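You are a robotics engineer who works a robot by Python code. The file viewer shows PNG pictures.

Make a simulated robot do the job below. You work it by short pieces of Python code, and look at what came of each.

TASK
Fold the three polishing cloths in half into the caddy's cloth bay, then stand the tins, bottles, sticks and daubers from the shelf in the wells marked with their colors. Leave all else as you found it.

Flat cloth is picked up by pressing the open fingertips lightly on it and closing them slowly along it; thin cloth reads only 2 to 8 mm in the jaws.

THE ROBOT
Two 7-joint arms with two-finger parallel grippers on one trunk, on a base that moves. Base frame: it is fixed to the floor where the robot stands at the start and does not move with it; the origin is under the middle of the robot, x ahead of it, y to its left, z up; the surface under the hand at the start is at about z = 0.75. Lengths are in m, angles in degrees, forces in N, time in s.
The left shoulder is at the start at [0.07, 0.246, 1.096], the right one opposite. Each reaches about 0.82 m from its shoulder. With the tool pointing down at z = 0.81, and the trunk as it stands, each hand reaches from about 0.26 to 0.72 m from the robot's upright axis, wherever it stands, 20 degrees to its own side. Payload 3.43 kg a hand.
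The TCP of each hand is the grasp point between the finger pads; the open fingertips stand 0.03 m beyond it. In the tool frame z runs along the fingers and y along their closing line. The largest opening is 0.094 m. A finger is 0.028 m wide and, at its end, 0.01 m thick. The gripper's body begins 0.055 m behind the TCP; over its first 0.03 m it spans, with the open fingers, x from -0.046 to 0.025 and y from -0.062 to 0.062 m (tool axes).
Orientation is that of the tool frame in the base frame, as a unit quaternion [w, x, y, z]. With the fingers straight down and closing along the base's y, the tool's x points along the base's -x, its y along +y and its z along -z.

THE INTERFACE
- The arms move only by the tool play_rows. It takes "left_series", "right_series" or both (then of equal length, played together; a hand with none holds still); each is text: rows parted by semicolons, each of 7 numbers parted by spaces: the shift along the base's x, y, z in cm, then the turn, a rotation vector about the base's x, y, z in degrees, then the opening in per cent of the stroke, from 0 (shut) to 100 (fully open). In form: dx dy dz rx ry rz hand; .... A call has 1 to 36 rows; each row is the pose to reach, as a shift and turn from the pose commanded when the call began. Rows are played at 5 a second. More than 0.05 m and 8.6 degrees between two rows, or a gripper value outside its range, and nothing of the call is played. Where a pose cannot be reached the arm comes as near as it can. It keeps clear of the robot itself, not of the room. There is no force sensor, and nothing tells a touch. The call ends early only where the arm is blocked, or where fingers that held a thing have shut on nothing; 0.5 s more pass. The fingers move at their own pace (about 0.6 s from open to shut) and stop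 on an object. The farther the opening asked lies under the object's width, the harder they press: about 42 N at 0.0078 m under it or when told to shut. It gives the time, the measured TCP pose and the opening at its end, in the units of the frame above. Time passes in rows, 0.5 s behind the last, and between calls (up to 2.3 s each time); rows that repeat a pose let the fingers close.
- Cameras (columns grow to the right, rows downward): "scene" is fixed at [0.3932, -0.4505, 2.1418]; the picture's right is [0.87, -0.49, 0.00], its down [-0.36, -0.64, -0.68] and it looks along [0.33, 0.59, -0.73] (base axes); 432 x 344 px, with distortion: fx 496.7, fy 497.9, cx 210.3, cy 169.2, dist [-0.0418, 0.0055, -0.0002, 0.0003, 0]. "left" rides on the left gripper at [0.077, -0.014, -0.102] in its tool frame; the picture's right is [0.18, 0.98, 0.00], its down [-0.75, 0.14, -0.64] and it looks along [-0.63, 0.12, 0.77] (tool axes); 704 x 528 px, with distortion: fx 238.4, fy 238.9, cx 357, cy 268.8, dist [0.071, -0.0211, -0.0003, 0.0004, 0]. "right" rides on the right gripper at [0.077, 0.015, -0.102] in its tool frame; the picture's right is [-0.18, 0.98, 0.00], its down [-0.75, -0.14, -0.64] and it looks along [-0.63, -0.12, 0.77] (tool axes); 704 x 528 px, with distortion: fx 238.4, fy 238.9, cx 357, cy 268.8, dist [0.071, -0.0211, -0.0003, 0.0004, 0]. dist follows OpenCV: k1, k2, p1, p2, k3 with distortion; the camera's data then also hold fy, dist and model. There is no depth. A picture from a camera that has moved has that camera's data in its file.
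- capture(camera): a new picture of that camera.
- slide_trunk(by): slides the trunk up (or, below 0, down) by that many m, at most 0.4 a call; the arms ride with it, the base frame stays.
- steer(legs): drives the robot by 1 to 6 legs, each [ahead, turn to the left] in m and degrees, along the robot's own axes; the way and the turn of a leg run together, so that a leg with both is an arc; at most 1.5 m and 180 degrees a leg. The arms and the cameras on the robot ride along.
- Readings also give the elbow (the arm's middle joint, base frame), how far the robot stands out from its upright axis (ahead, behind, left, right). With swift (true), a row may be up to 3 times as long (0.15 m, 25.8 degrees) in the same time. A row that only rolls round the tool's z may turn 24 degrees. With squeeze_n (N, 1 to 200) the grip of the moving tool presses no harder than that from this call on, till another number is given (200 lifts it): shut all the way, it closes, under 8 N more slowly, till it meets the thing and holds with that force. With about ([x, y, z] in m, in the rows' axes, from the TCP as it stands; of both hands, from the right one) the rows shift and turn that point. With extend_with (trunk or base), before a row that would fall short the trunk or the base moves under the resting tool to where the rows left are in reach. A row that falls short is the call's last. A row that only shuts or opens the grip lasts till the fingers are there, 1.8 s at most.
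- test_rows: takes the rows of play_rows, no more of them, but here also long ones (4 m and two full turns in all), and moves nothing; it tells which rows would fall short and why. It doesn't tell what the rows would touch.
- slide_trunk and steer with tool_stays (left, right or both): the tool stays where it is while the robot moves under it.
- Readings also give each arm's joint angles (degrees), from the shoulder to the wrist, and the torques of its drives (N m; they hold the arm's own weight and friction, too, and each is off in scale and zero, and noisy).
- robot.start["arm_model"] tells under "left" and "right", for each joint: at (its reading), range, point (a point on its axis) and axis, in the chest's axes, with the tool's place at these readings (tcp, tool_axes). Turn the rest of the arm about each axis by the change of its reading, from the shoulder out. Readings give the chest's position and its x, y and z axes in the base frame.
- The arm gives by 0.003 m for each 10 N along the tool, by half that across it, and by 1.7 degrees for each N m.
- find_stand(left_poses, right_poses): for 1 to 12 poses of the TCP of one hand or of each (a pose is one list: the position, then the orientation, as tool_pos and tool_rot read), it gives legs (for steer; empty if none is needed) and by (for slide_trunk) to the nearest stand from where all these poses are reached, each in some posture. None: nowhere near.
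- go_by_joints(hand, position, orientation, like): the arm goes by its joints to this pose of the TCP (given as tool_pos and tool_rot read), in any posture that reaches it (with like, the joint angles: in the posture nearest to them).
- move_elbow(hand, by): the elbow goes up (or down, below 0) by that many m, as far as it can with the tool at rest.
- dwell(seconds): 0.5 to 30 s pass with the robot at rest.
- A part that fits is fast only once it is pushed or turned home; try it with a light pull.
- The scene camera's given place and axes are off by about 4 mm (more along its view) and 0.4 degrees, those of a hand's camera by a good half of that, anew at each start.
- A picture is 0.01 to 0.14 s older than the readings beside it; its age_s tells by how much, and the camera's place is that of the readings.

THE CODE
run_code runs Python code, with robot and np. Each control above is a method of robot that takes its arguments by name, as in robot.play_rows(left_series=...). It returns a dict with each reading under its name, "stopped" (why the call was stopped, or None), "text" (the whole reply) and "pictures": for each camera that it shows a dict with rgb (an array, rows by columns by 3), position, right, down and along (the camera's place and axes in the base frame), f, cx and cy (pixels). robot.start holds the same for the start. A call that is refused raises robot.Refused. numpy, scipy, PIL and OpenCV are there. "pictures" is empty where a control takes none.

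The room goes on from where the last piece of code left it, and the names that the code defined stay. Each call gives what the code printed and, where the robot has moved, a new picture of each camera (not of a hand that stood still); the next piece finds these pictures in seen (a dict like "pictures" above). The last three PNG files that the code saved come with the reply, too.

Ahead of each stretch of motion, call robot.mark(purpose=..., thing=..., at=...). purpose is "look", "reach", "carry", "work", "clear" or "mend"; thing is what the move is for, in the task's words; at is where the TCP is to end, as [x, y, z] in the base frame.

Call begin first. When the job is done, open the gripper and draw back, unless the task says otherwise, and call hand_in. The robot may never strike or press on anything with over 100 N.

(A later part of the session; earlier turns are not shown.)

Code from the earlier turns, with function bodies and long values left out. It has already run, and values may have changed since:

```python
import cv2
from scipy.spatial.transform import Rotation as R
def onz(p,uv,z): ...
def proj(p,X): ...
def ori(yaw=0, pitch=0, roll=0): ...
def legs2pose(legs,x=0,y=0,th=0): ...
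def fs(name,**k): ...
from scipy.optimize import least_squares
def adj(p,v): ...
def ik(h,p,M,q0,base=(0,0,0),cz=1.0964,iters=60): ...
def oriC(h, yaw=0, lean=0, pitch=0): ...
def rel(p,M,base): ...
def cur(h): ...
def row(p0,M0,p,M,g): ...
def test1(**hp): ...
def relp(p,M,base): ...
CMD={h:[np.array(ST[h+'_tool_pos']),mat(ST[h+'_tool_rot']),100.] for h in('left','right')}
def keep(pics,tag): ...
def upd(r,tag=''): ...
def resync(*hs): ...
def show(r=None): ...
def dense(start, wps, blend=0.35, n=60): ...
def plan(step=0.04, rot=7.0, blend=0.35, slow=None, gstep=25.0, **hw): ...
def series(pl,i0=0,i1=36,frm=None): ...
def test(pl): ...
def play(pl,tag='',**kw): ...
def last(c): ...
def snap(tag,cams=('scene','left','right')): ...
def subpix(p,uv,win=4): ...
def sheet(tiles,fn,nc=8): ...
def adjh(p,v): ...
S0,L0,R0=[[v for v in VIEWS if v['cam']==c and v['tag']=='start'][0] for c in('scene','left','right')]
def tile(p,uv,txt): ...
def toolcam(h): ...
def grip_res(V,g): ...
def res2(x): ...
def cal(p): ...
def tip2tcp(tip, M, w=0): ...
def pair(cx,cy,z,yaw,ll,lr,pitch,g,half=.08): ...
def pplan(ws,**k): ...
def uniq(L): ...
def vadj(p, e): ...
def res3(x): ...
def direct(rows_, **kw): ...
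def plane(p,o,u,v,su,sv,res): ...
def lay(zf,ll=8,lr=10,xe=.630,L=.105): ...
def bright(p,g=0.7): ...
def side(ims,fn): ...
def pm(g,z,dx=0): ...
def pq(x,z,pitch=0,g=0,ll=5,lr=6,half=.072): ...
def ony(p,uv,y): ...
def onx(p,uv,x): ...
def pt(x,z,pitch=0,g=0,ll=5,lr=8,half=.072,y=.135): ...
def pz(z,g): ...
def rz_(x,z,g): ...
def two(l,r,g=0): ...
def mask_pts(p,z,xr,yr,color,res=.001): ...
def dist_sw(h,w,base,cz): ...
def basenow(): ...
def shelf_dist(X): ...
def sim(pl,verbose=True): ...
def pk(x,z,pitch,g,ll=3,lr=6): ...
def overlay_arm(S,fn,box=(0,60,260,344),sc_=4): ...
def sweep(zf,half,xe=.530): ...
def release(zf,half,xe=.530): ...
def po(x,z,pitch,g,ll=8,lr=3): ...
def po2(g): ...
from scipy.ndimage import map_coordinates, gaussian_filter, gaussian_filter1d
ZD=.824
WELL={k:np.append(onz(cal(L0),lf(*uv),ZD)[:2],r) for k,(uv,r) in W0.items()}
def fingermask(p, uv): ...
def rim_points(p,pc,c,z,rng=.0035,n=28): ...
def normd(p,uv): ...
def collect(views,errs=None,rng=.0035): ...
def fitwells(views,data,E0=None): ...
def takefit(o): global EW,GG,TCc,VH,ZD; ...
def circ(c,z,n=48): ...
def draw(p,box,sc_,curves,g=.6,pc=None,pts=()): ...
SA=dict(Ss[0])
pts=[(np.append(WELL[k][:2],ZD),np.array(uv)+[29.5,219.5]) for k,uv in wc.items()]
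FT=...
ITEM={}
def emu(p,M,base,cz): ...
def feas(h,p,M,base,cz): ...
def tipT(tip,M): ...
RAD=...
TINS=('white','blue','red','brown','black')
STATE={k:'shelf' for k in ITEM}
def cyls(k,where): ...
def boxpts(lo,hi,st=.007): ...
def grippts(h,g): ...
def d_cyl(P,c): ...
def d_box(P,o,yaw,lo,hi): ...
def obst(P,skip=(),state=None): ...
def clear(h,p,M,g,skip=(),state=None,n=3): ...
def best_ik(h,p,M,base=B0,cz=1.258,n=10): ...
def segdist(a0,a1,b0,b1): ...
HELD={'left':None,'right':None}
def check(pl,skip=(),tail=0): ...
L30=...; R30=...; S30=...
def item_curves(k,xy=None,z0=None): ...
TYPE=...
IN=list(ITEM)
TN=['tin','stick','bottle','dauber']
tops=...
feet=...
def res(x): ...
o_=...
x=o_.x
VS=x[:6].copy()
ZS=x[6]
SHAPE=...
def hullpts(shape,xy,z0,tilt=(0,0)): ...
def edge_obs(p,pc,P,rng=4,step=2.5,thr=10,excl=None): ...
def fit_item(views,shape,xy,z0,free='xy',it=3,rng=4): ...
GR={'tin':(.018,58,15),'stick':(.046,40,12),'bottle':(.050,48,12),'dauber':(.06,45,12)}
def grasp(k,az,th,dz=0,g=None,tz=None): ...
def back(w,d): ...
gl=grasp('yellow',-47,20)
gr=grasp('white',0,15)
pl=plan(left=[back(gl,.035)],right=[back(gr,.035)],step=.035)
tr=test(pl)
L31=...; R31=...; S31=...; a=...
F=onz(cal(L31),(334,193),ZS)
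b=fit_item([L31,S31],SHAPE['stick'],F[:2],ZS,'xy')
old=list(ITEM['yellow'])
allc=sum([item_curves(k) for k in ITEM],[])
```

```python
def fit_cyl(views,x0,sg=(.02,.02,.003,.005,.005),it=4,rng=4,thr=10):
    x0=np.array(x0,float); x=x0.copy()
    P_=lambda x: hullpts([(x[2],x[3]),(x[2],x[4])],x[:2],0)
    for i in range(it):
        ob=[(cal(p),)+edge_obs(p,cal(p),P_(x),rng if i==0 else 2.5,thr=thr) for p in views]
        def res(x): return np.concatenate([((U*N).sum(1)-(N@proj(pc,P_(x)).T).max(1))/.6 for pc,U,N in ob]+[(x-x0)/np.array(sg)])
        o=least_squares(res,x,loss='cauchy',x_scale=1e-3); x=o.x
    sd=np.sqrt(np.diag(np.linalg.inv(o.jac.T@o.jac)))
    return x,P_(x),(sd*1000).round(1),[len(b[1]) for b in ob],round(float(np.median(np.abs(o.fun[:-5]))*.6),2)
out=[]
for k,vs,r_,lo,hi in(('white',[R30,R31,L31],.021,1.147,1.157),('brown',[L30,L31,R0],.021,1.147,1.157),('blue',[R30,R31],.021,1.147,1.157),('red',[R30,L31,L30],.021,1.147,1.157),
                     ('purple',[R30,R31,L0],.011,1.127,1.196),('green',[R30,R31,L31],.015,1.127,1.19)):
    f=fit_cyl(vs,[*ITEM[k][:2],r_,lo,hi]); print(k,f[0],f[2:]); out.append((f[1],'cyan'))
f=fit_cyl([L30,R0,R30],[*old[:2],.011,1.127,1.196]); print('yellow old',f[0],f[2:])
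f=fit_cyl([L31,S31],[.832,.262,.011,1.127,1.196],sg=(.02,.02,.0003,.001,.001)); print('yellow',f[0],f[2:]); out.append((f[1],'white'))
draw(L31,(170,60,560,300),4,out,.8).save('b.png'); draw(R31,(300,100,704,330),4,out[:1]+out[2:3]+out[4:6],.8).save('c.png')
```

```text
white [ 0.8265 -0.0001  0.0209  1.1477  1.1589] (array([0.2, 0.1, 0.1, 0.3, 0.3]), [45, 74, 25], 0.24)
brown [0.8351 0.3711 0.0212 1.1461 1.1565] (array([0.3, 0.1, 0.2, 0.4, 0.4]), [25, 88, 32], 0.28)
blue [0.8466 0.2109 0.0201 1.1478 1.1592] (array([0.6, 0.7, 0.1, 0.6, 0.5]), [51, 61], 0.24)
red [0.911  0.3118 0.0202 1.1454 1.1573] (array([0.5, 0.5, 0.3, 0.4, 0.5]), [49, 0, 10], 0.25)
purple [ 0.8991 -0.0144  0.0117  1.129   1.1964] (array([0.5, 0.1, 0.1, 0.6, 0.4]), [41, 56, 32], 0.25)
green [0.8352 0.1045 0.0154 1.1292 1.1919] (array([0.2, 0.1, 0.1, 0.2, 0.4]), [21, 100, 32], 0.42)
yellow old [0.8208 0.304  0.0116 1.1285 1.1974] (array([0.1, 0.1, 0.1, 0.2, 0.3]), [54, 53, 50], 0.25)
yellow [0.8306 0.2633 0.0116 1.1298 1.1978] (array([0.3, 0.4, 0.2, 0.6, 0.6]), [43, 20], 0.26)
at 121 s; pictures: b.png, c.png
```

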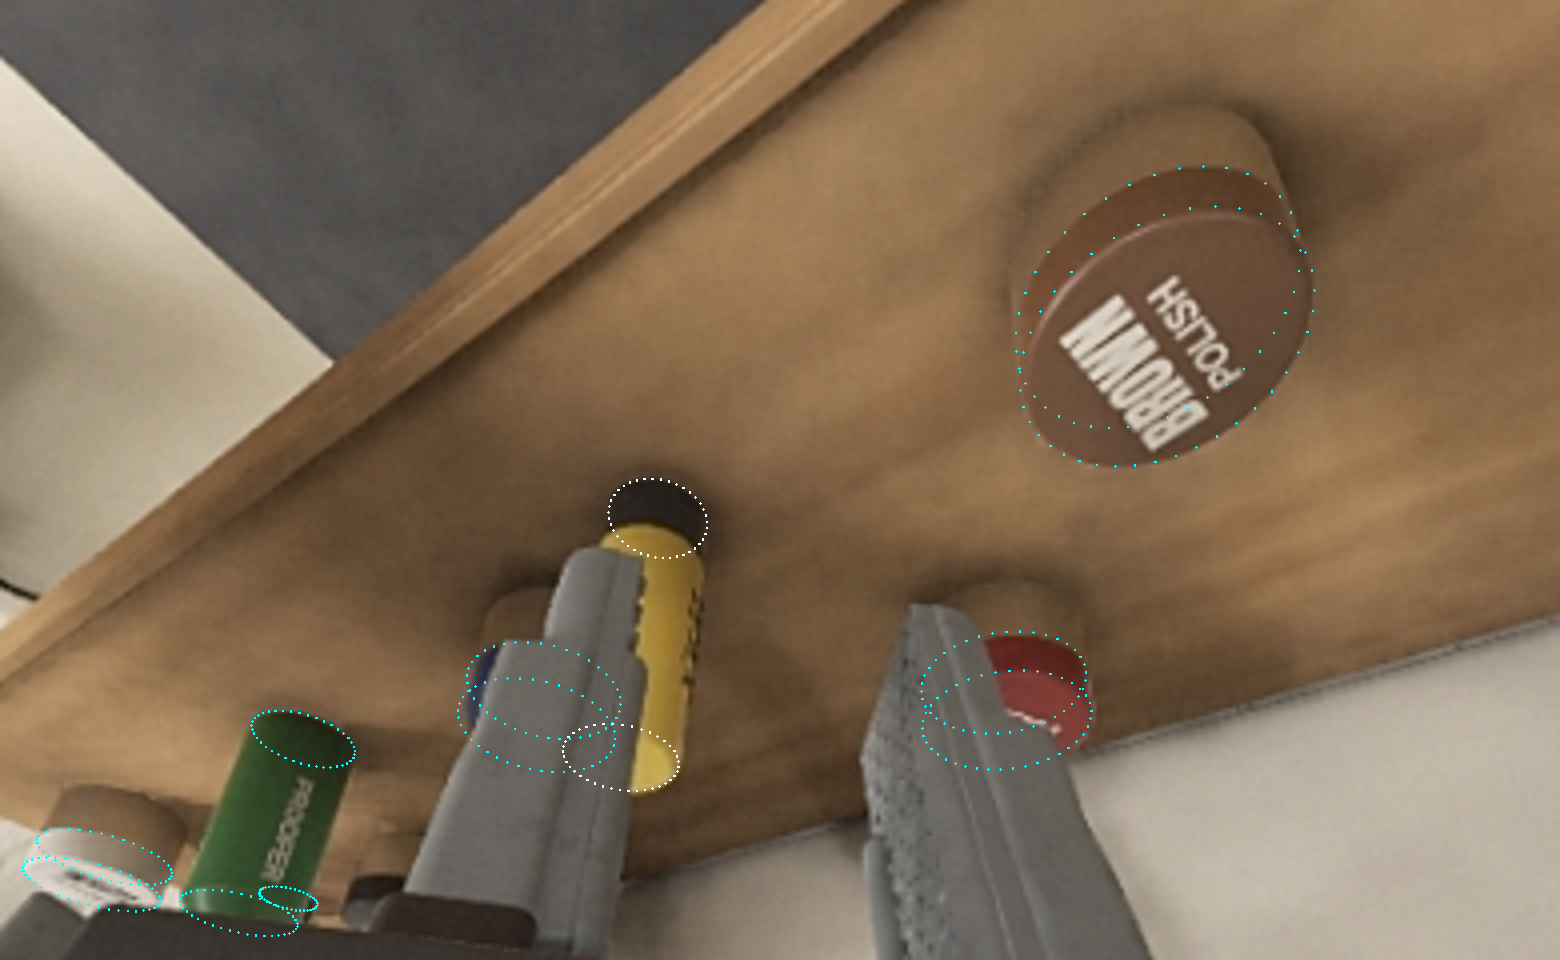

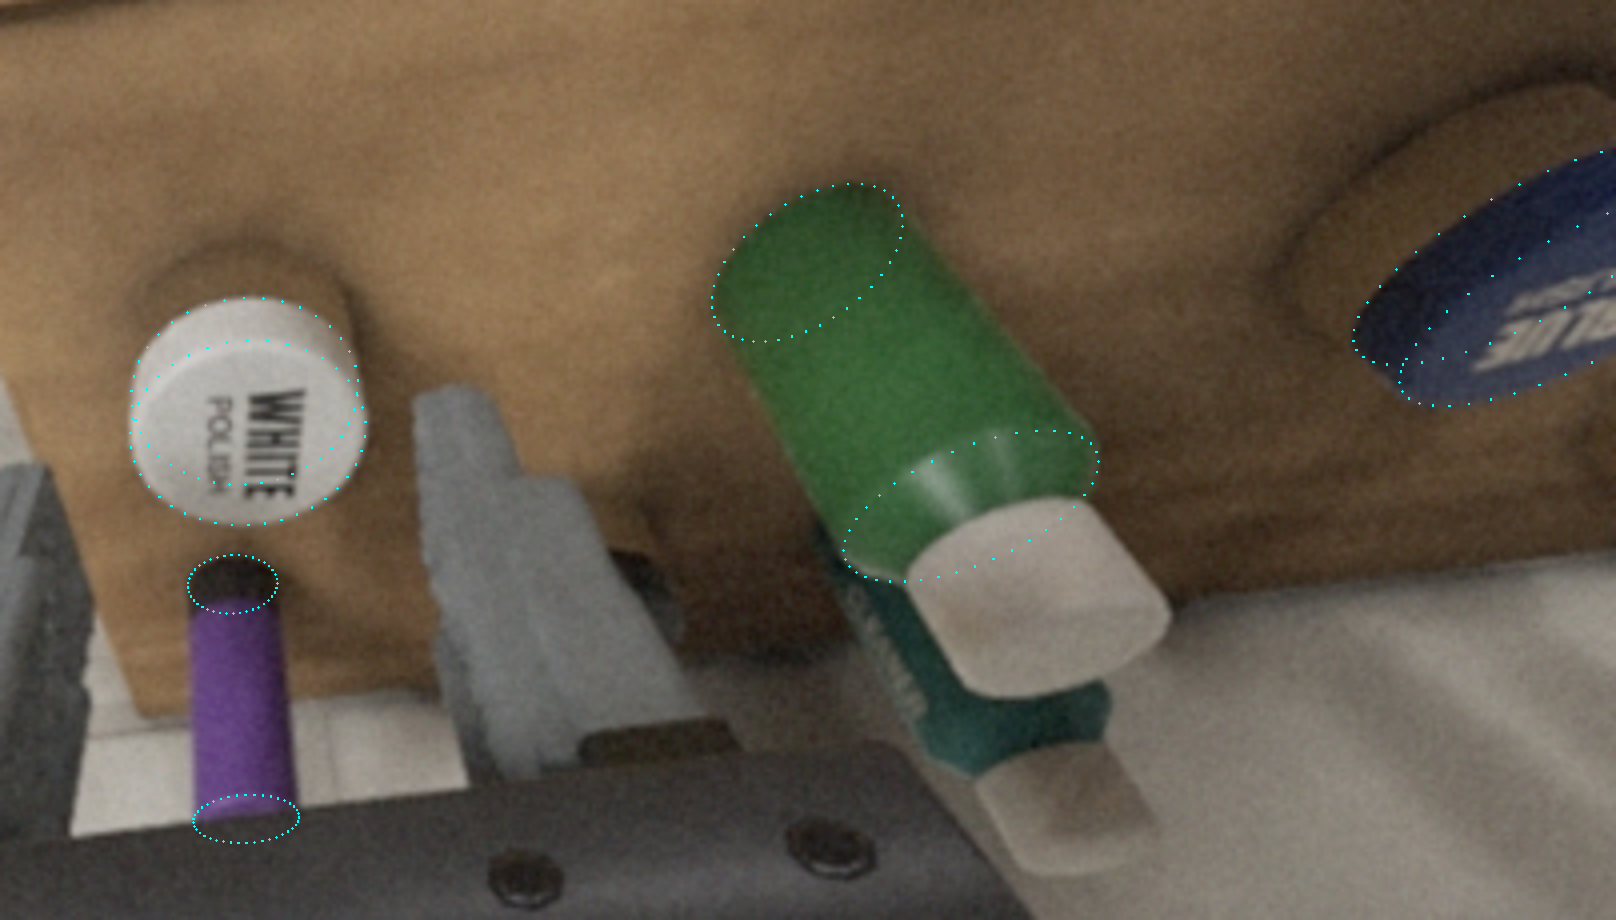

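```python
ZS=1.128
for k in ITEM: ITEM[k][2]={'tin':.030,'stick':.069,'bottle':.089,'dauber':.103}[TYPE[k]]
for k in TINS: RAD[k]=.0207
RAD.update(yellow=.0116,purple=.0116,orange=.0145,grey=.0145)
ITEM['white'][:2]=[.8266,-.0001]; ITEM['brown'][:2]=[.8349,.3711]; ITEM['blue'][:2]=[.8475,.2125]; ITEM['red'][:2]=[.911,.3125]; ITEM['purple'][:2]=[.8991,-.0144]; ITEM['green'][:2]=[.8352,.1045]; ITEM['yellow'][:2]=[.8306,.2633]
SHAPE={'tin':[(.0207,.019),(.0207,.030)],'stick':[(.0116,.001),(.0116,.069)],'bottle':[(.0153,.001),(.0153,.0635)]}
GR['tin']=(.0195,58,15)
def err(h): return cur(h)[0]-CMD[h][0]
def comp(h,w): return (w[0]-err(h),w[1],w[2])
gl=grasp('yellow',-47,20); gr=comp('right',grasp('white',0,15))
pl=plan(left=[back(gl,.038)],right=[gr],step=.016); tr=test(pl); print(tr); _=check(pl)
if 'every' in tr[1]:
    robot.mark(purpose='reach',thing='white tin and yellow wax stick',at=[float(v) for v in gr[0]])
    play(pl); S32,L32,R32=snap('pre2')
    a=fit_item([R32],SHAPE['tin'],ITEM['white'][:2],ZS); b=fit_item([L32],SHAPE['stick'],ITEM['yellow'][:2],ZS); print(a[:5],b[:5])
    side([draw(L32,(280,130,440,290),5,[(b[5],'cyan')],.8),draw(R32,(280,130,440,290),5,[(a[5],'cyan')],.8)],'a.png')
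```

```text
(4, 'every row is in reach')
  left ([('yellow', 17, 2), ('brown', 47, 0), ('blue', 63, 3), ('red', 70, 1)], 'ikerr', 0.0002, 'dq', 3, [122.0, 10.0, 68.0, 65.0, 100.0, 83.0, 159.0])
  right ([('white', 6, 2), ('shelf', 14, 3), ('green', 37, 3), ('lip', 45, 3)], 'ikerr', 0.0002, 'dq', 2, [133.0, 42.0, 43.0, 84.0, -42.0, -80.0, 51.0])
  arms (0.281, 3)
t 122.5 stopped None base [0.2091, 0.2995, -0.0] chest [0.2117, 0.298, 1.2561]
left [0.8143 0.2798 1.2392] err mm [-0.4 -0.5  1.3] deg [-0.3 -0.1  0. ] w 0.0374 q [121.9, 10.0, 67.9, 65.6, 100.2, 82.9, 159.0] tq [15.38, 1.46, 6.6, -4.19, 0.02, -0.37, -0.06]
right [ 0.8194 -0.0011  1.1765] err mm [ 0.1 -0.5  1.5] deg [-0.   0.1  0.1] w 0.054 q [134.0, 41.7, 42.6, 84.5, -41.6, -79.4, 50.8] tq [15.54, -2.87, 7.93, -4.29, -0.22, 0.16, -0.16]
(array([0.8274, 0.0003]), np.float64(0.0003670977415690507), np.float64(1.1769012374283572e-07), [82], 0.2009242002707481) (array([0.8313, 0.2625]), np.float64(0.00041556331278622827), np.float64(1.567250487696178e-07), [86], 0.23659732020942492)
at 122 s; pictures: scene, right, left, a.png
```

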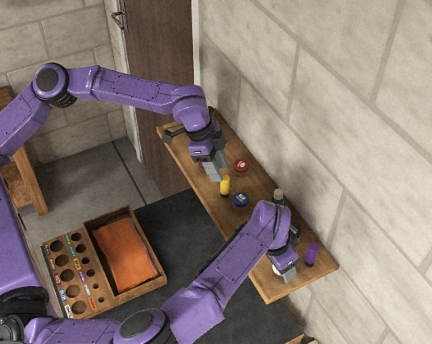

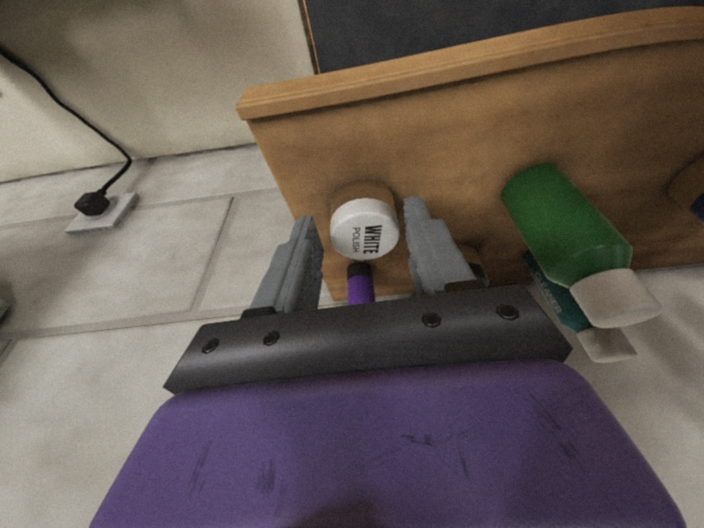

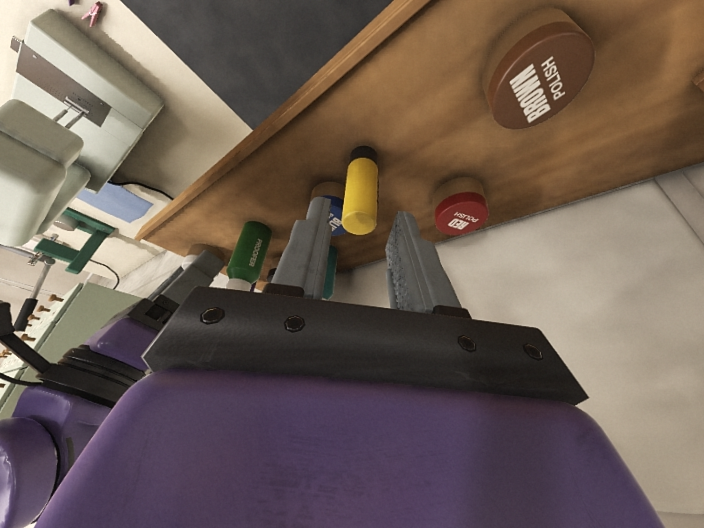

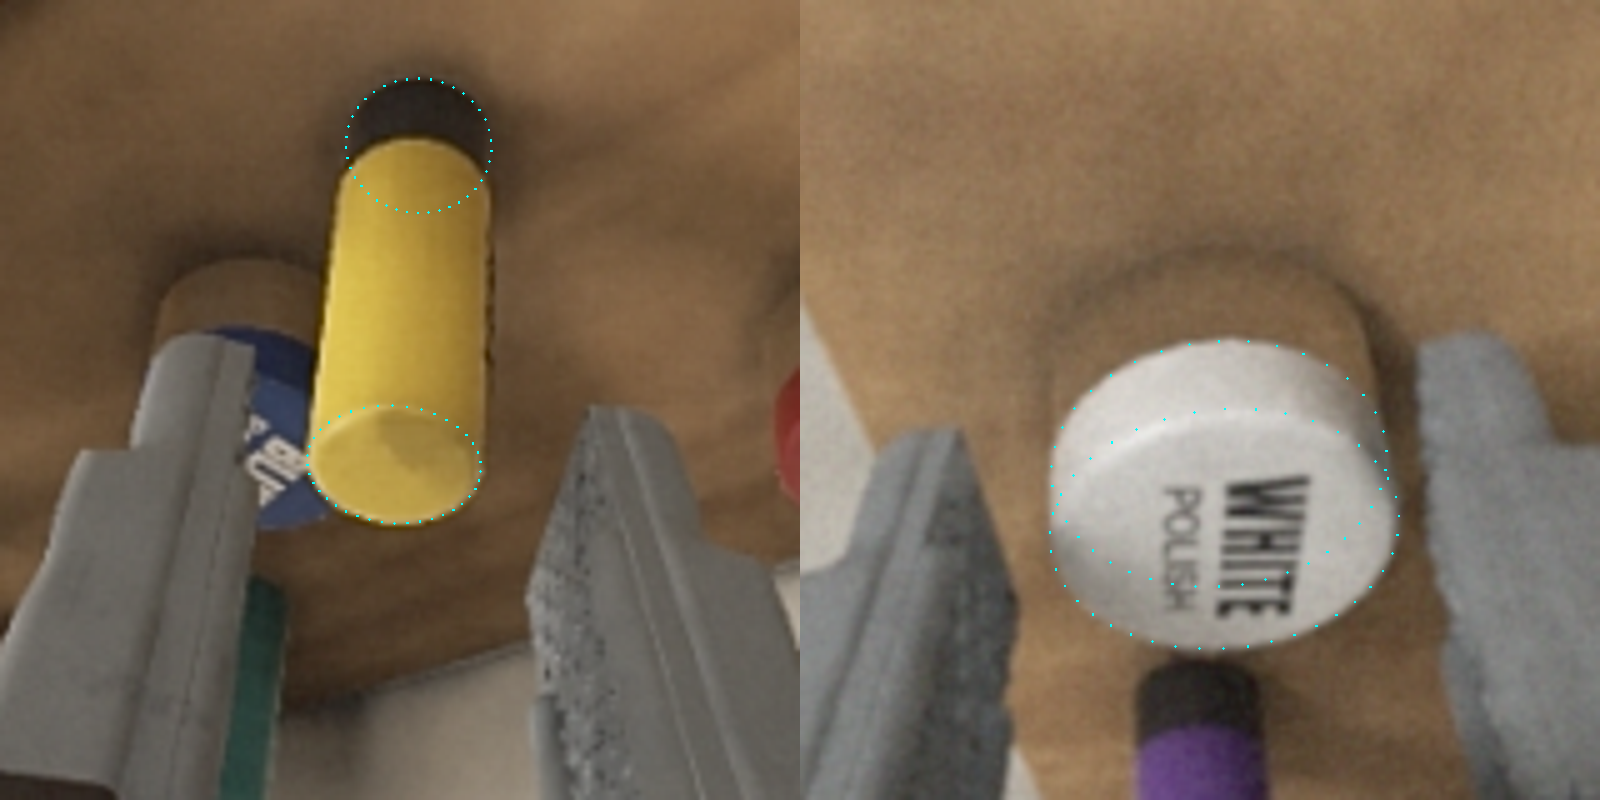

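```python
ITEM['yellow'][:2]=[.8311,.2627]; ITEM['white'][:2]=[.827,.0002]
gl=comp('left',grasp('yellow',-47,20)); gr=tuple(CMD['right'])
pl=plan(left=[gl],right=[gr],step=.016)
pl['left']+=[gl,(gl[0],gl[1],0)]; pl['right']+=[gr,(gr[0],gr[1],0)]
robot.mark(purpose='reach',thing='yellow wax stick and white tin',at=[float(v) for v in gl[0]])
play(pl,squeeze_n=13); S33,L33,R33=snap('grip1')
def hold(h,k,p):
    f=fit_item([p],SHAPE[TYPE[k]],ITEM[k][:2],ZS); t,M=cur(h)
    foot=M.T@(np.array([*f[0],ZS])-t); ax=M.T@np.array([0,0,1.])
    P=np.vstack([circ((c[0],c[1],c[4]),z,16) for c in cyls(k,'shelf') for z in np.linspace(c[2],c[3],6)])
    HELD[h]={'k':k,'foot':foot,'ax':ax,'pts':(P-t)@M,'hull':(f[5]-t)@M}; STATE[k]='held'
    print(k,'foot in tool',foot,'fit',f[:5],'axis offset at tip level',foot+ax*(.03-foot[2])/ax[2]); return f
b=hold('left','yellow',L33); a=hold('right','white',R33)
side([draw(L33,(280,130,440,290),5,[(b[5],'cyan')],.8),draw(R33,(280,130,440,290),5,[(a[5],'cyan')],.8)],'a.png')
```

```text
t 125.0 stopped None base [0.2091, 0.2995, -0.0] chest [0.2116, 0.2982, 1.2561]
left [0.8243 0.2701 1.2019] err mm [-0.2 -0.6  1. ] deg [-0.2 -0.1  0.1] w 0.023 q [117.9, 8.2, 67.3, 64.3, 99.2, 78.9, 160.7] tq [16.41, 0.74, 6.55, -3.71, -0.07, -0.24, -0.01]
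right [ 0.8196 -0.0006  1.1761] err mm [ 0.3 -0.   1.1] deg [-0.  -0.1  0.1] w 0.041 q [133.9, 41.6, 42.5, 84.4, -41.6, -79.2, 50.7] tq [15.4, -3.83, 7.59, -4.75, -0.05, 0.08, -0.1]
yellow foot in tool [0.0161 0.0002 0.0728] fit (array([0.8313, 0.2629]), np.float64(1.0637494232801793e-06), np.float64(3.813202092408006e-07), [46], 0.4256643760319321) axis offset at tip level [0.0003 0.0002 0.03  ]
white foot in tool [ 0.0052 -0.0007  0.0484] fit (array([ 0.8271, -0.0013]), np.float64(4.497866360151139e-06), np.float64(9.354294377087697e-07), [51], 0.47293030265802827) axis offset at tip level [ 0.0003 -0.0007  0.03  ]
at 125 s; pictures: scene, right, left, a.png
```

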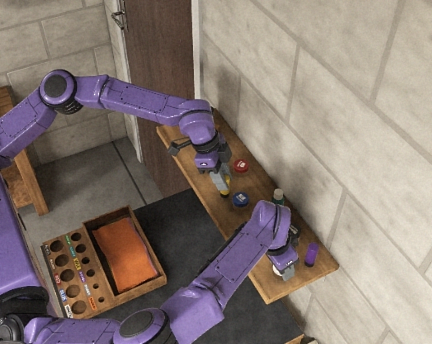

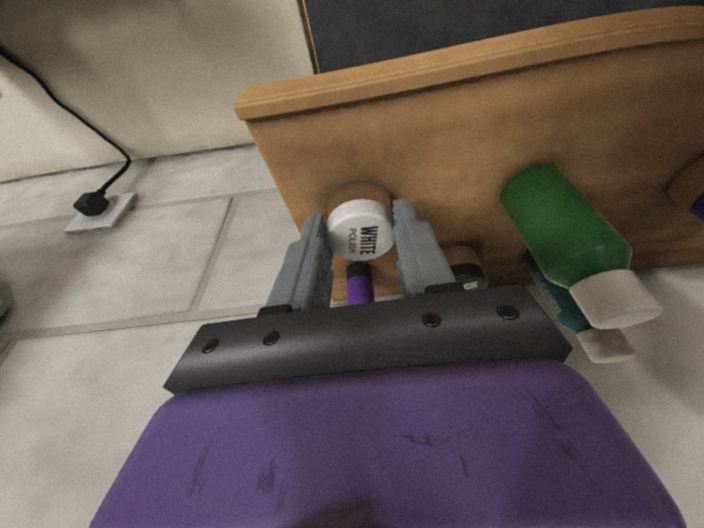

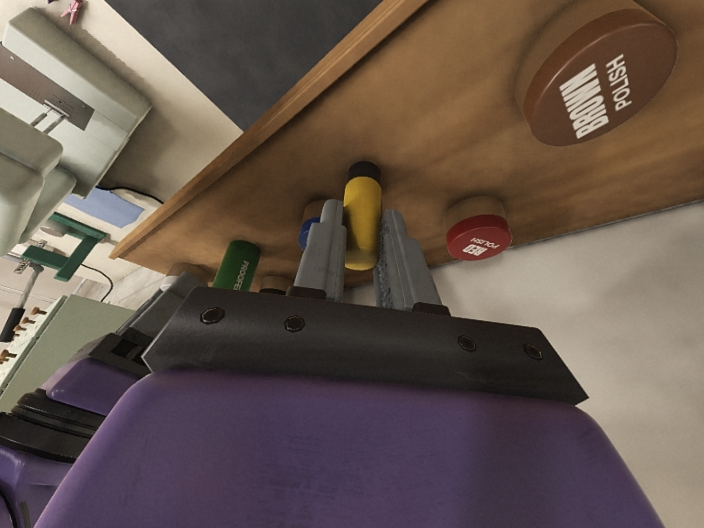

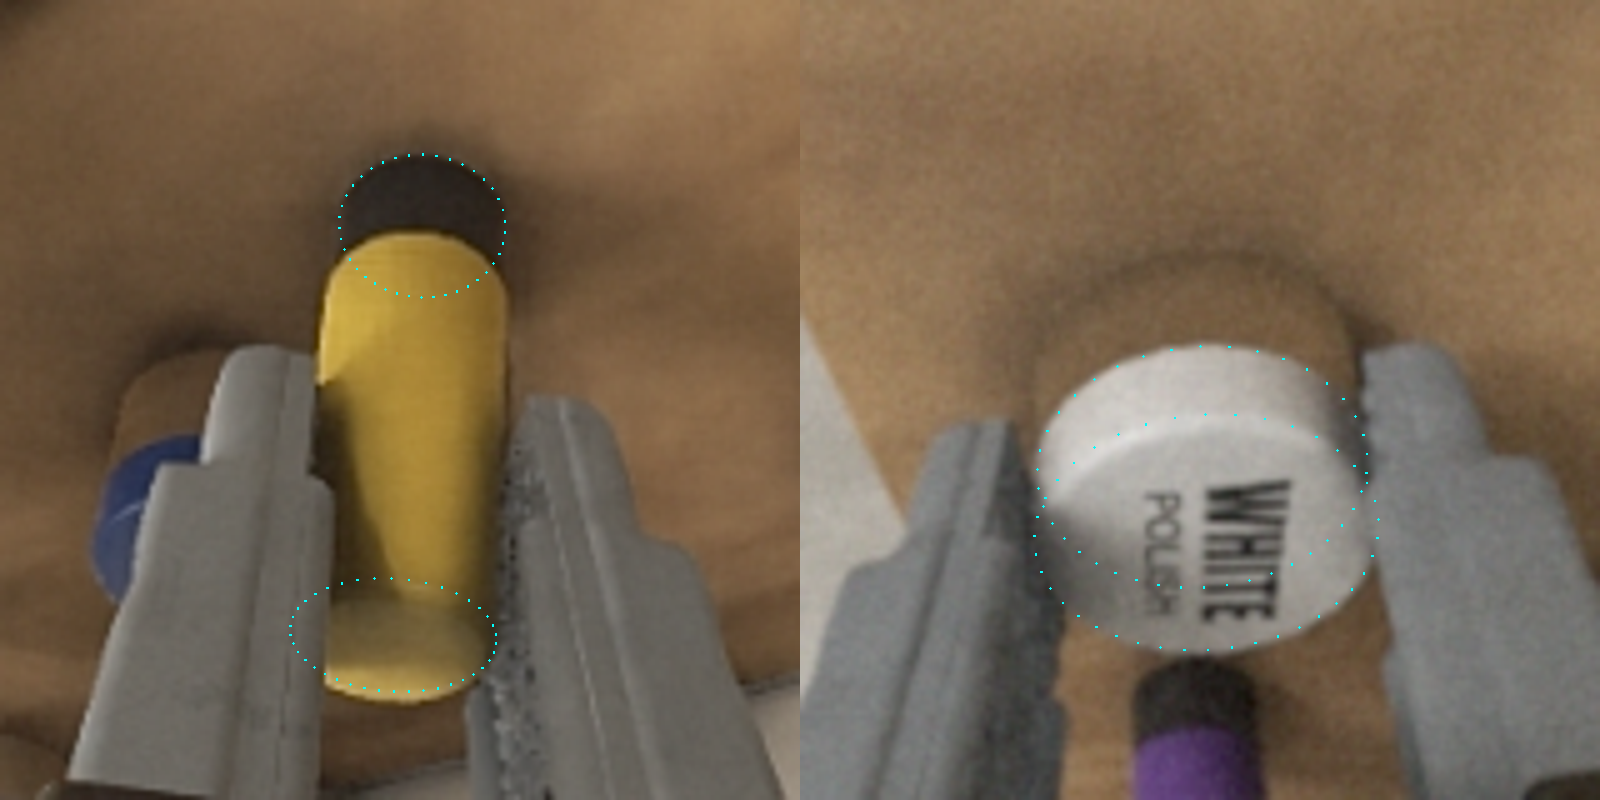

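```python
def upright(h,az):
    # tool orientation with the held item's axis vertical and the fingers slanting toward az
    ax=HELD[h]['ax']; th=np.degrees(np.arctan2(-ax[0],-ax[2])); M=ori(az,th)
    v=M@ax; c=np.cross(v,[0,0,1.]); return R.from_rotvec(c).as_matrix()@M
def footat(h,F,az,g=0):
    M=upright(h,az); return (np.array(F,float)-M@HELD[h]['foot'],M,g)
def overwell(h,dz,az,g=0,dxy=(0,0)):
    w=WELL[HELD[h]['k']]; return footat(h,[w[0]+dxy[0],w[1]+dxy[1],ZD+dz],az,g)
def lifted(h,d): return (CMD[h][0]+np.array(d),CMD[h][1],0)
AZ={'left':-115,'right':88}
pl=plan(left=[lifted('left',[-.008,0,.03]),footat('left',[.70,.33,1.15],-58),footat('left',[.56,.45,.97],-98),overwell('left',.055,-115),overwell('left',.010,-115)],
        right=[lifted('right',[-.008,0,.03]),footat('right',[.70,.04,1.15],12),footat('right',[.54,.22,.965],60),overwell('right',.05,88,dxy=(.005,-.005)),overwell('right',.008,88)],step=.042,rot=7.5,slow=[.5,1,1,.9,.45])
tr=test(pl); print(tr); _=check(pl)
```

```text
(21, "left hand would fall short: row 17, 18 (row 17: joint 4 at its end (1 is at the shoulder); short by 0.027 m and 3.0 degrees; another posture of the arm reaches the last pose; with extend_with the robot looks for a place from which the rows are in reach)\nright hand would fall short: row 19 (row 19: the arm would meet the robot's body; short by 0.009 m and 0.0 degrees; another posture of the arm reaches the last pose; with extend_with the robot looks for a place from which the rows are in reach)")
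  left ([('held-shelf', 6, 0), ('held-deck', 10, 20), ('held-bay', 20, 19), ('held-lip', 20, 3)], 'ikerr', 0.0139, 'dq', 12, [109.0, 65.0, 29.0, 141.0, 63.0, 49.0, 122.0])
  right ([('held-shelf', 6, 0), ('held-deck', 8, 20), ('held-lip', 20, 3), ('shelf', 21, 0)], 'ikerr', 0.0055, 'dq', 9, [93.0, 1.0, 48.0, 133.0, -119.0, -57.0, 75.0])
  arms (0.177, 20)
at 125 s; pictures: scene
```

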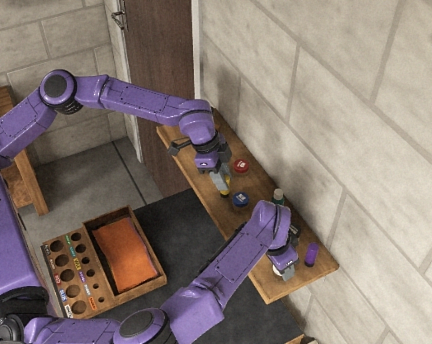

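```python
AZ={'left':-125,'right':105}
pl=plan(left=[lifted('left',[-.008,0,.032]),footat('left',[.70,.33,1.155],-58),footat('left',[.555,.455,.93],-108),overwell('left',.036,-125,dxy=(.012,0)),overwell('left',.010,-125)],
        right=[lifted('right',[-.008,0,.032]),footat('right',[.70,.04,1.155],12),footat('right',[.52,.21,.92],75),overwell('right',.032,105,dxy=(.015,-.012)),overwell('right',.008,105)],step=.042,rot=7.5,slow=[.5,1,1,.8,.4])
tr=test(pl); print(tr); ck=check(pl)
if 'every' in tr[1]:
    robot.mark(purpose='carry',thing='yellow wax stick and white tin',at=[float(v) for v in pl['right'][-1][0]])
    play(pl); S34,L34,R34=snap('hover1')
    def hov(h,p,box=(280,110,440,290)):
        t,M=cur(h); k=HELD[h]['k']; P=t+HELD[h]['hull']@M.T; F=t+M@HELD[h]['foot']
        print(h,k,'foot-well mm',((F-[*WELL[k][:2],ZD])*1000).round(1))
        return draw(p,box,5,[(P,'cyan'),(circ(WELL[k],ZD),'red')],.7)
    side([hov('left',L34),hov('right',R34)],'a.png')
```

```text
(22, 'every row is in reach')
  left ([('held-shelf', 6, 0), ('held-deck', 10, 21), ('held-bay', 13, 19), ('held-blue', 22, 0)], 'ikerr', 0.0001, 'dq', 12, [105.0, 64.0, 35.0, 139.0, 66.0, 54.0, 109.0])
  right ([('held-shelf', 6, 0), ('held-deck', 8, 21), ('shelf', 21, 0), ('deck', 23, 21)], 'ikerr', 0.0001, 'dq', 9, [90.0, 6.0, 50.0, 131.0, -114.0, -56.0, 48.0])
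  arms (0.176, 21)
t 130.0 stopped None base [0.2091, 0.2995, -0.0] chest [0.2116, 0.2983, 1.2568]
left [0.4616 0.4722 0.9076] err mm [-0.2 -0.5  1. ] deg [-0.2  0.1 -0. ] w 0.023 q [104.9, 64.1, 35.4, 139.0, 66.5, 53.8, 108.4] tq [7.32, -2.42, 4.73, 3.36, 0.16, -0.15, 0.02]
right [0.3856 0.3173 0.8802] err mm [-0.1  0.4  1.4] deg [ 0.1 -0.1  0.1] w 0.041 q [89.9, 6.7, 50.0, 131.4, -113.6, -56.2, 47.6] tq [9.99, 0.11, 6.56, 2.63, -0.34, 0.03, -0.02]
left yellow foot-well mm [-0.2 -0.7 11. ]
right white foot-well mm [-0.   0.5  9.4]
at 130 s; pictures: scene, right, left, a.png
```

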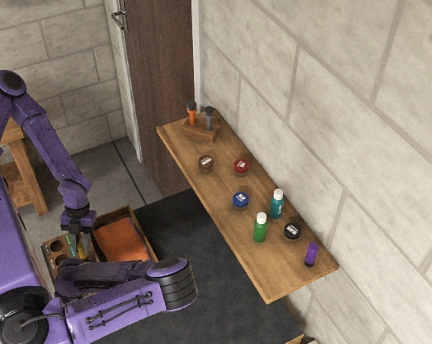

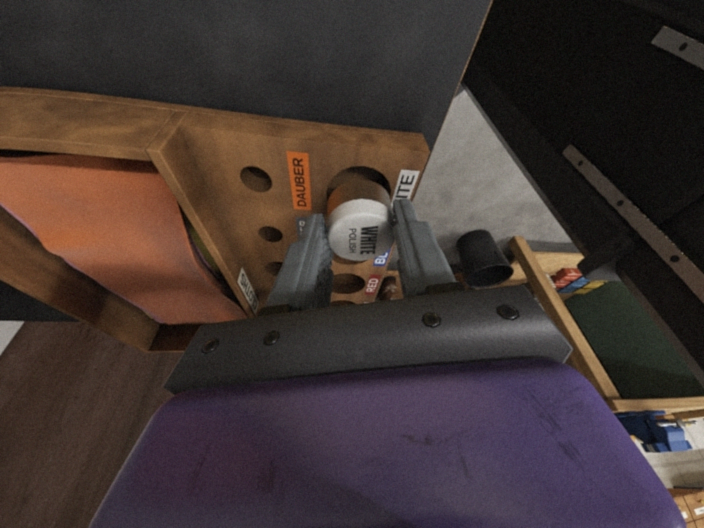

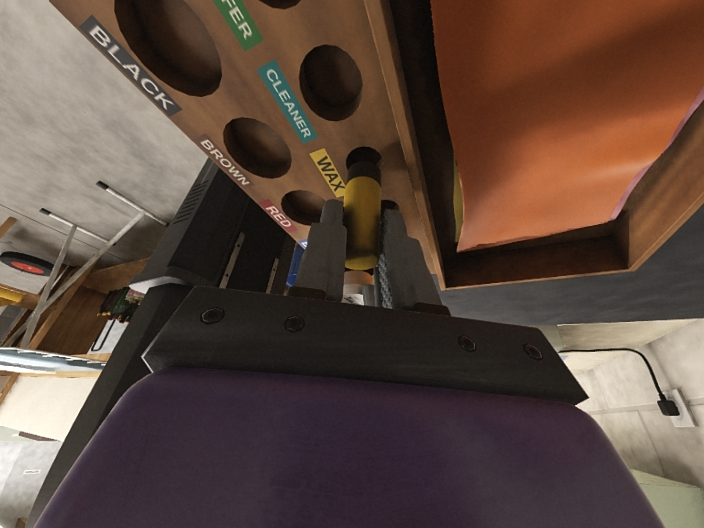

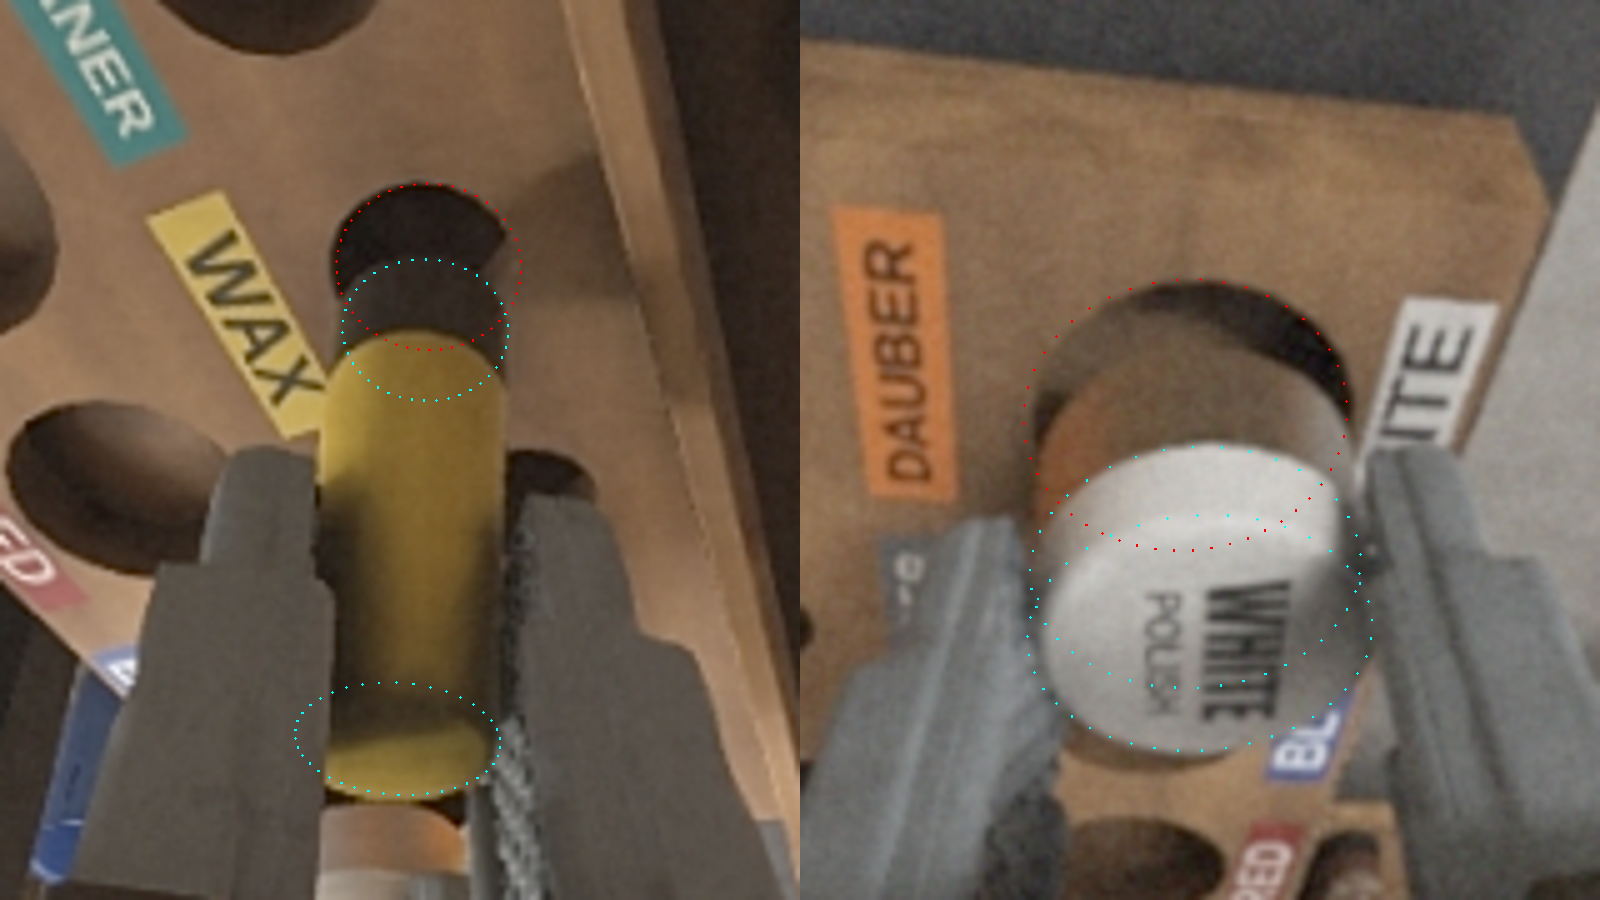

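```python
def seat(hs,dz=-.0133,dxy={}):
    tg={h:comp(h,overwell(h,dz,AZ[h],dxy=dxy.get(h,(0,0)))) for h in hs}; e0={h:err(h) for h in hs}
    pl=plan(step=.008,**{h:[tg[h]] for h in hs}); tr=test(pl)
    if 'every' not in tr[1]: print(tr); return False
    robot.mark(purpose='carry',thing=' and '.join(NAME[HELD[h]['k']] for h in hs),at=[float(v) for v in tg[hs[0]][0]])
    play(pl); ok=True
    for h in hs:
        d=(err(h)-e0[h])*1000; print(h,'extra give mm',d.round(1)); ok&=bool(np.abs(d).max()<2.5)
    return ok
NAME={'white':'white tin','blue':'blue tin','red':'red tin','brown':'brown tin','black':'black tin','yellow':'yellow wax stick','purple':'purple grease stick','teal':'teal cleaner bottle','green':'green proofer bottle','orange':'orange dauber','grey':'grey dauber'}
ok=seat(['left','right']); print(ok); S35,L35,R35=snap('seat1'); side([hov('left',L35),hov('right',R35)],'a.png')
```

```text
t 131.5 stopped None base [0.2091, 0.2995, -0.0] chest [0.2116, 0.2985, 1.2571]
left [0.4615 0.4728 0.8839] err mm [-0.4 -0.4  1.6] deg [-0.2  0.1 -0. ] w 0.023 q [100.3, 61.5, 35.6, 135.8, 64.7, 50.0, 110.6] tq [8.12, -1.57, 4.36, 3.1, 0.23, -0.13, -0.17]
right [0.3858 0.3168 0.8569] err mm [0.  0.3 0.8] deg [ 0.1 -0.1  0.1] w 0.041 q [86.0, 6.6, 47.9, 128.3, -117.2, -55.6, 47.0] tq [9.55, -0.47, 6.62, 3.14, -0.15, 0.06, -0.03]
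left extra give mm [-0.3  0.1  0.6]
right extra give mm [ 0.1 -0.1 -0.6]
True
left yellow foot-well mm [ -0.3  -0.1 -12.7]
right white foot-well mm [  0.2  -0.  -13.9]
at 132 s; pictures: scene, right, left, a.png
```

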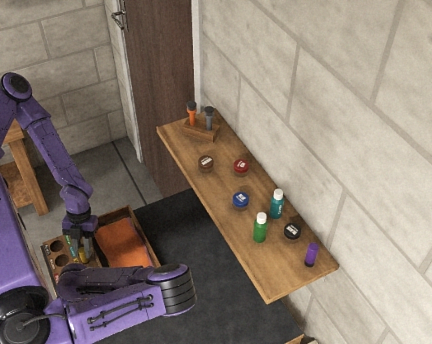

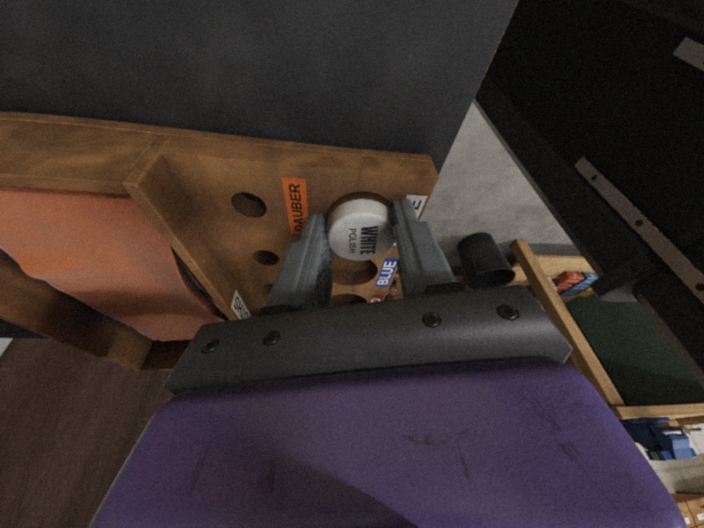

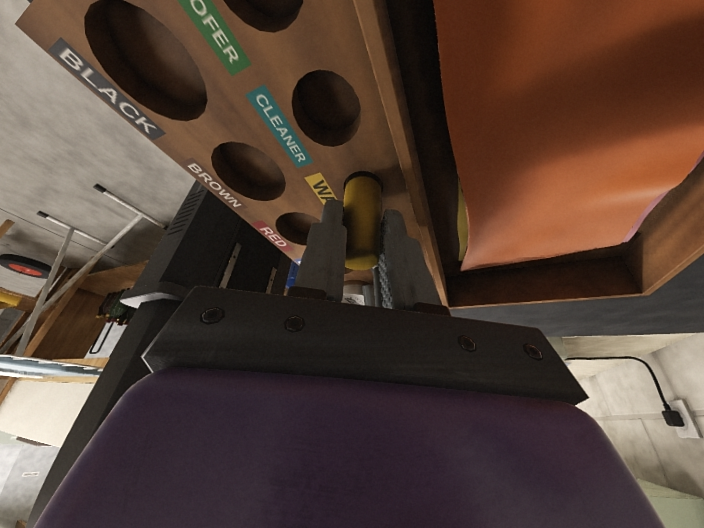

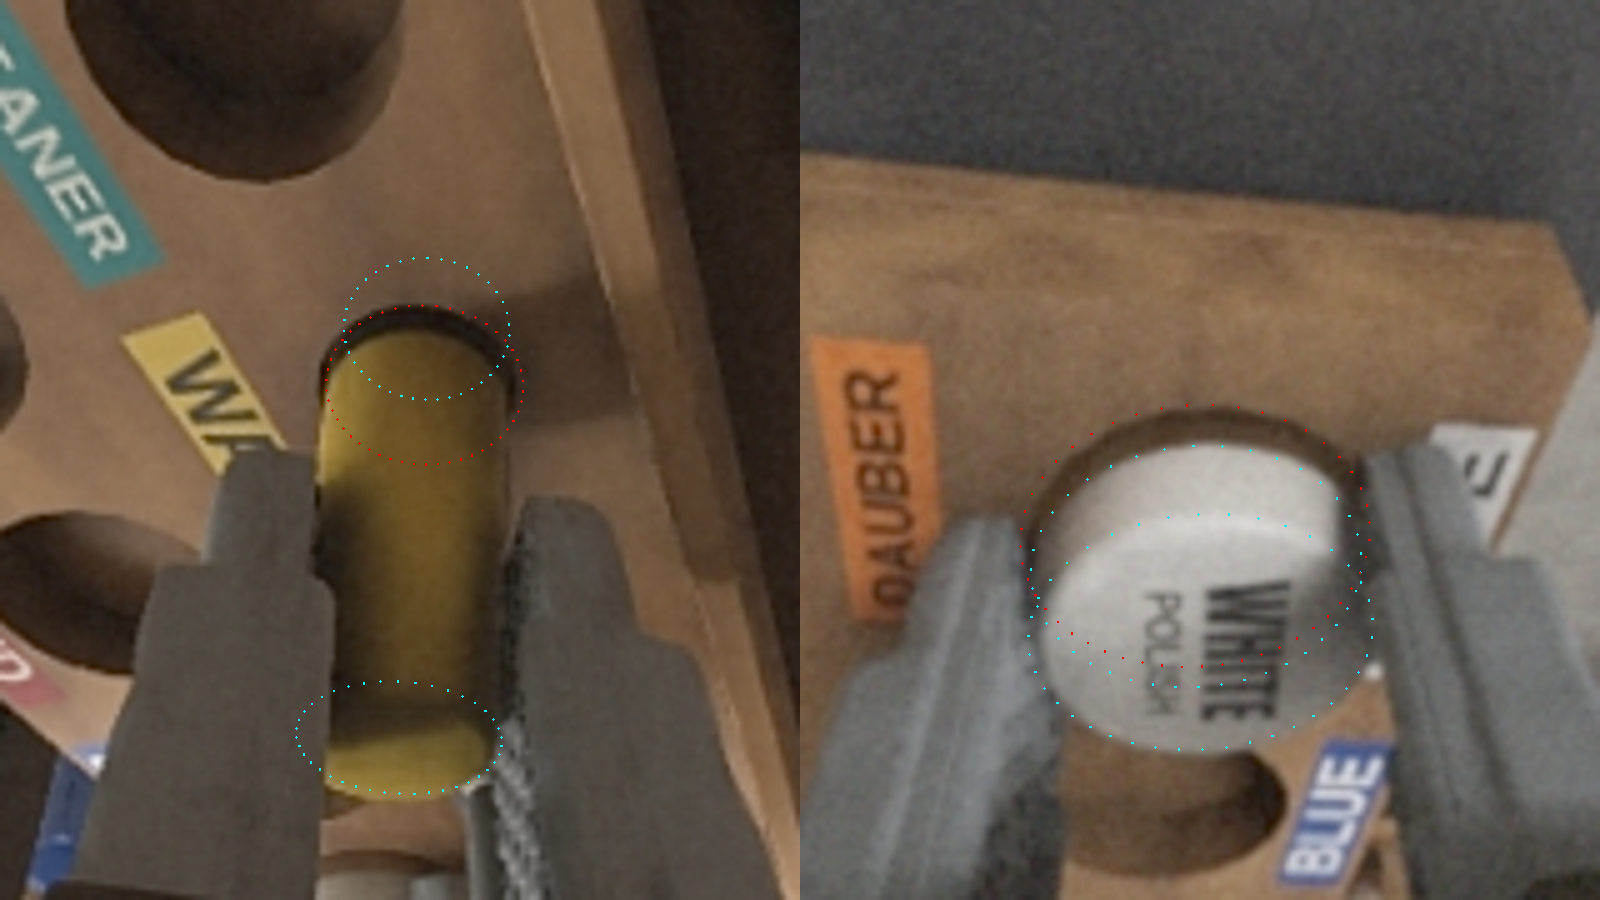

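```python
def letgo(h):
    k=HELD[h]['k']; STATE[k]='well'; HELD[h]=None; g=GR[TYPE[k]][1]
    return (CMD[h][0].copy(),CMD[h][1],g)
def planfrom(st,**kw):
    save={h:list(CMD[h]) for h in CMD}
    for h in st: CMD[h]=list(st[h])
    try: pl=plan(**kw)
    finally: CMD.update(save)
    for h in pl: pl[h]=[st[h]]+pl[h]
    return pl
def T_(tip,az,th,g): M=ori(az,th); return (tipT(tip,M),M,g)
def good(ck,tr,lim=4):
    return 'every' in tr[1] and all(v[0][0][1]>=lim for k,v in ck.items() if k!='arms') and ck['arms'][0]>.13
st={h:letgo(h) for h in('left','right')}
gr=grasp('blue',10,15)
pl=planfrom(st,left=[back(st['left'],.04),T_([.555,.49,.96],-108,20,42),T_([.68,.60,1.20],-65,19,45),T_([.745,.64,1.255],-52,18,45),T_([.76,.64,1.265],-50,18,45)],
   right=[back(st['right'],.028),T_([.52,.235,.93],75,15,58),T_([.70,.19,1.19],18,15,58),back(gr,.09),back(gr,.035)],step=.042,rot=7.5,slow=[.5,1,1,1,.6],blend=[.25,.4,.4,.4])
tr=test(pl); print(tr); ck=check(pl)
def look_item(h,k,p,views=()):
    f=fit_item([p]+list(views),SHAPE[TYPE[k]],ITEM[k][:2],ZS,rng=5); print(k,'moved mm',((f[0]-ITEM[k][:2])*1000).round(1),f[1:5])
    return f,draw(p,(280,130,440,290),5,[(f[5],'cyan')],.8)
if good(ck,tr):
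    robot.mark(purpose='reach',thing='blue tin',at=[float(v) for v in gr[0]])
    play(pl); S36,L36,R36=snap('pre_blue'); f,im=look_item('right','blue',R36); im.save('a.png')
```

```text
(21, 'every row is in reach')
  left ([('bay', 2, 0), ('yellow', 7, 0), ('deck', 27, 0), ('lip', 92, 14)], 'ikerr', 0.0001, 'dq', 7, [142.0, 58.0, 55.0, 83.0, 89.0, 107.0, 117.0])
  right ([('deck', 1, 0), ('white', 6, 0), ('blue', 24, 20), ('bay', 31, 4)], 'ikerr', 0.0001, 'dq', 13, [127.0, 16.0, 55.0, 72.0, -33.0, -83.0, 58.0])
  arms (0.176, 0)
at 132 s; pictures: scene
```

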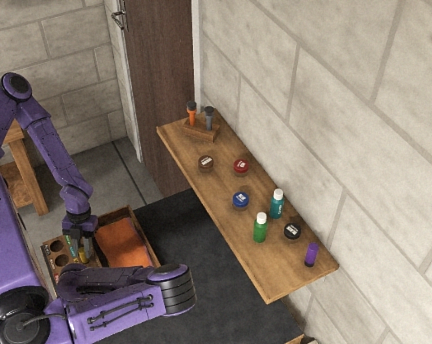

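```python
def good(ck,tr,lim=5):
    return 'every' in tr[1] and all(c[1]>=lim or(c[0] in('deck','bay','held-shelf','held-block') and c[1]>=0 and c[2]<=1) for k,v in ck.items() if k!='arms' for c in v[0]) and ck['arms'][0]>.13
if good(ck,tr):
    robot.mark(purpose='reach',thing='blue tin',at=[float(v) for v in gr[0]])
    play(pl); S36,L36,R36=snap('pre_blue'); f,im=look_item('right','blue',R36); im.save('a.png')
```

```text
t 136.5 stopped None base [0.2091, 0.2995, -0.0] chest [0.2118, 0.2987, 1.2561]
left [0.7539 0.6471 1.2949] err mm [-0.1 -0.   1.4] deg [-0.1  0.2 -0.1] w 0.0409 q [141.5, 57.7, 55.5, 82.7, 88.6, 107.4, 116.5] tq [12.09, -8.51, 8.18, -2.78, 0.23, -0.09, -0.07]
right [0.8311 0.2103 1.2115] err mm [0.2 0.7 1.2] deg [-0.   0.  -0.1] w 0.0549 q [127.5, 15.8, 54.7, 71.7, -32.8, -83.4, 57.5] tq [17.26, 1.33, 6.45, -5.38, -0.22, 0.1, -0.1]
blue moved mm [0.4 0.8] (np.float64(1.071983369964195e-07), np.float64(1.8097975375390635e-08), [73], 0.016185423744218497)
at 137 s; pictures: scene, right, left, a.png
```

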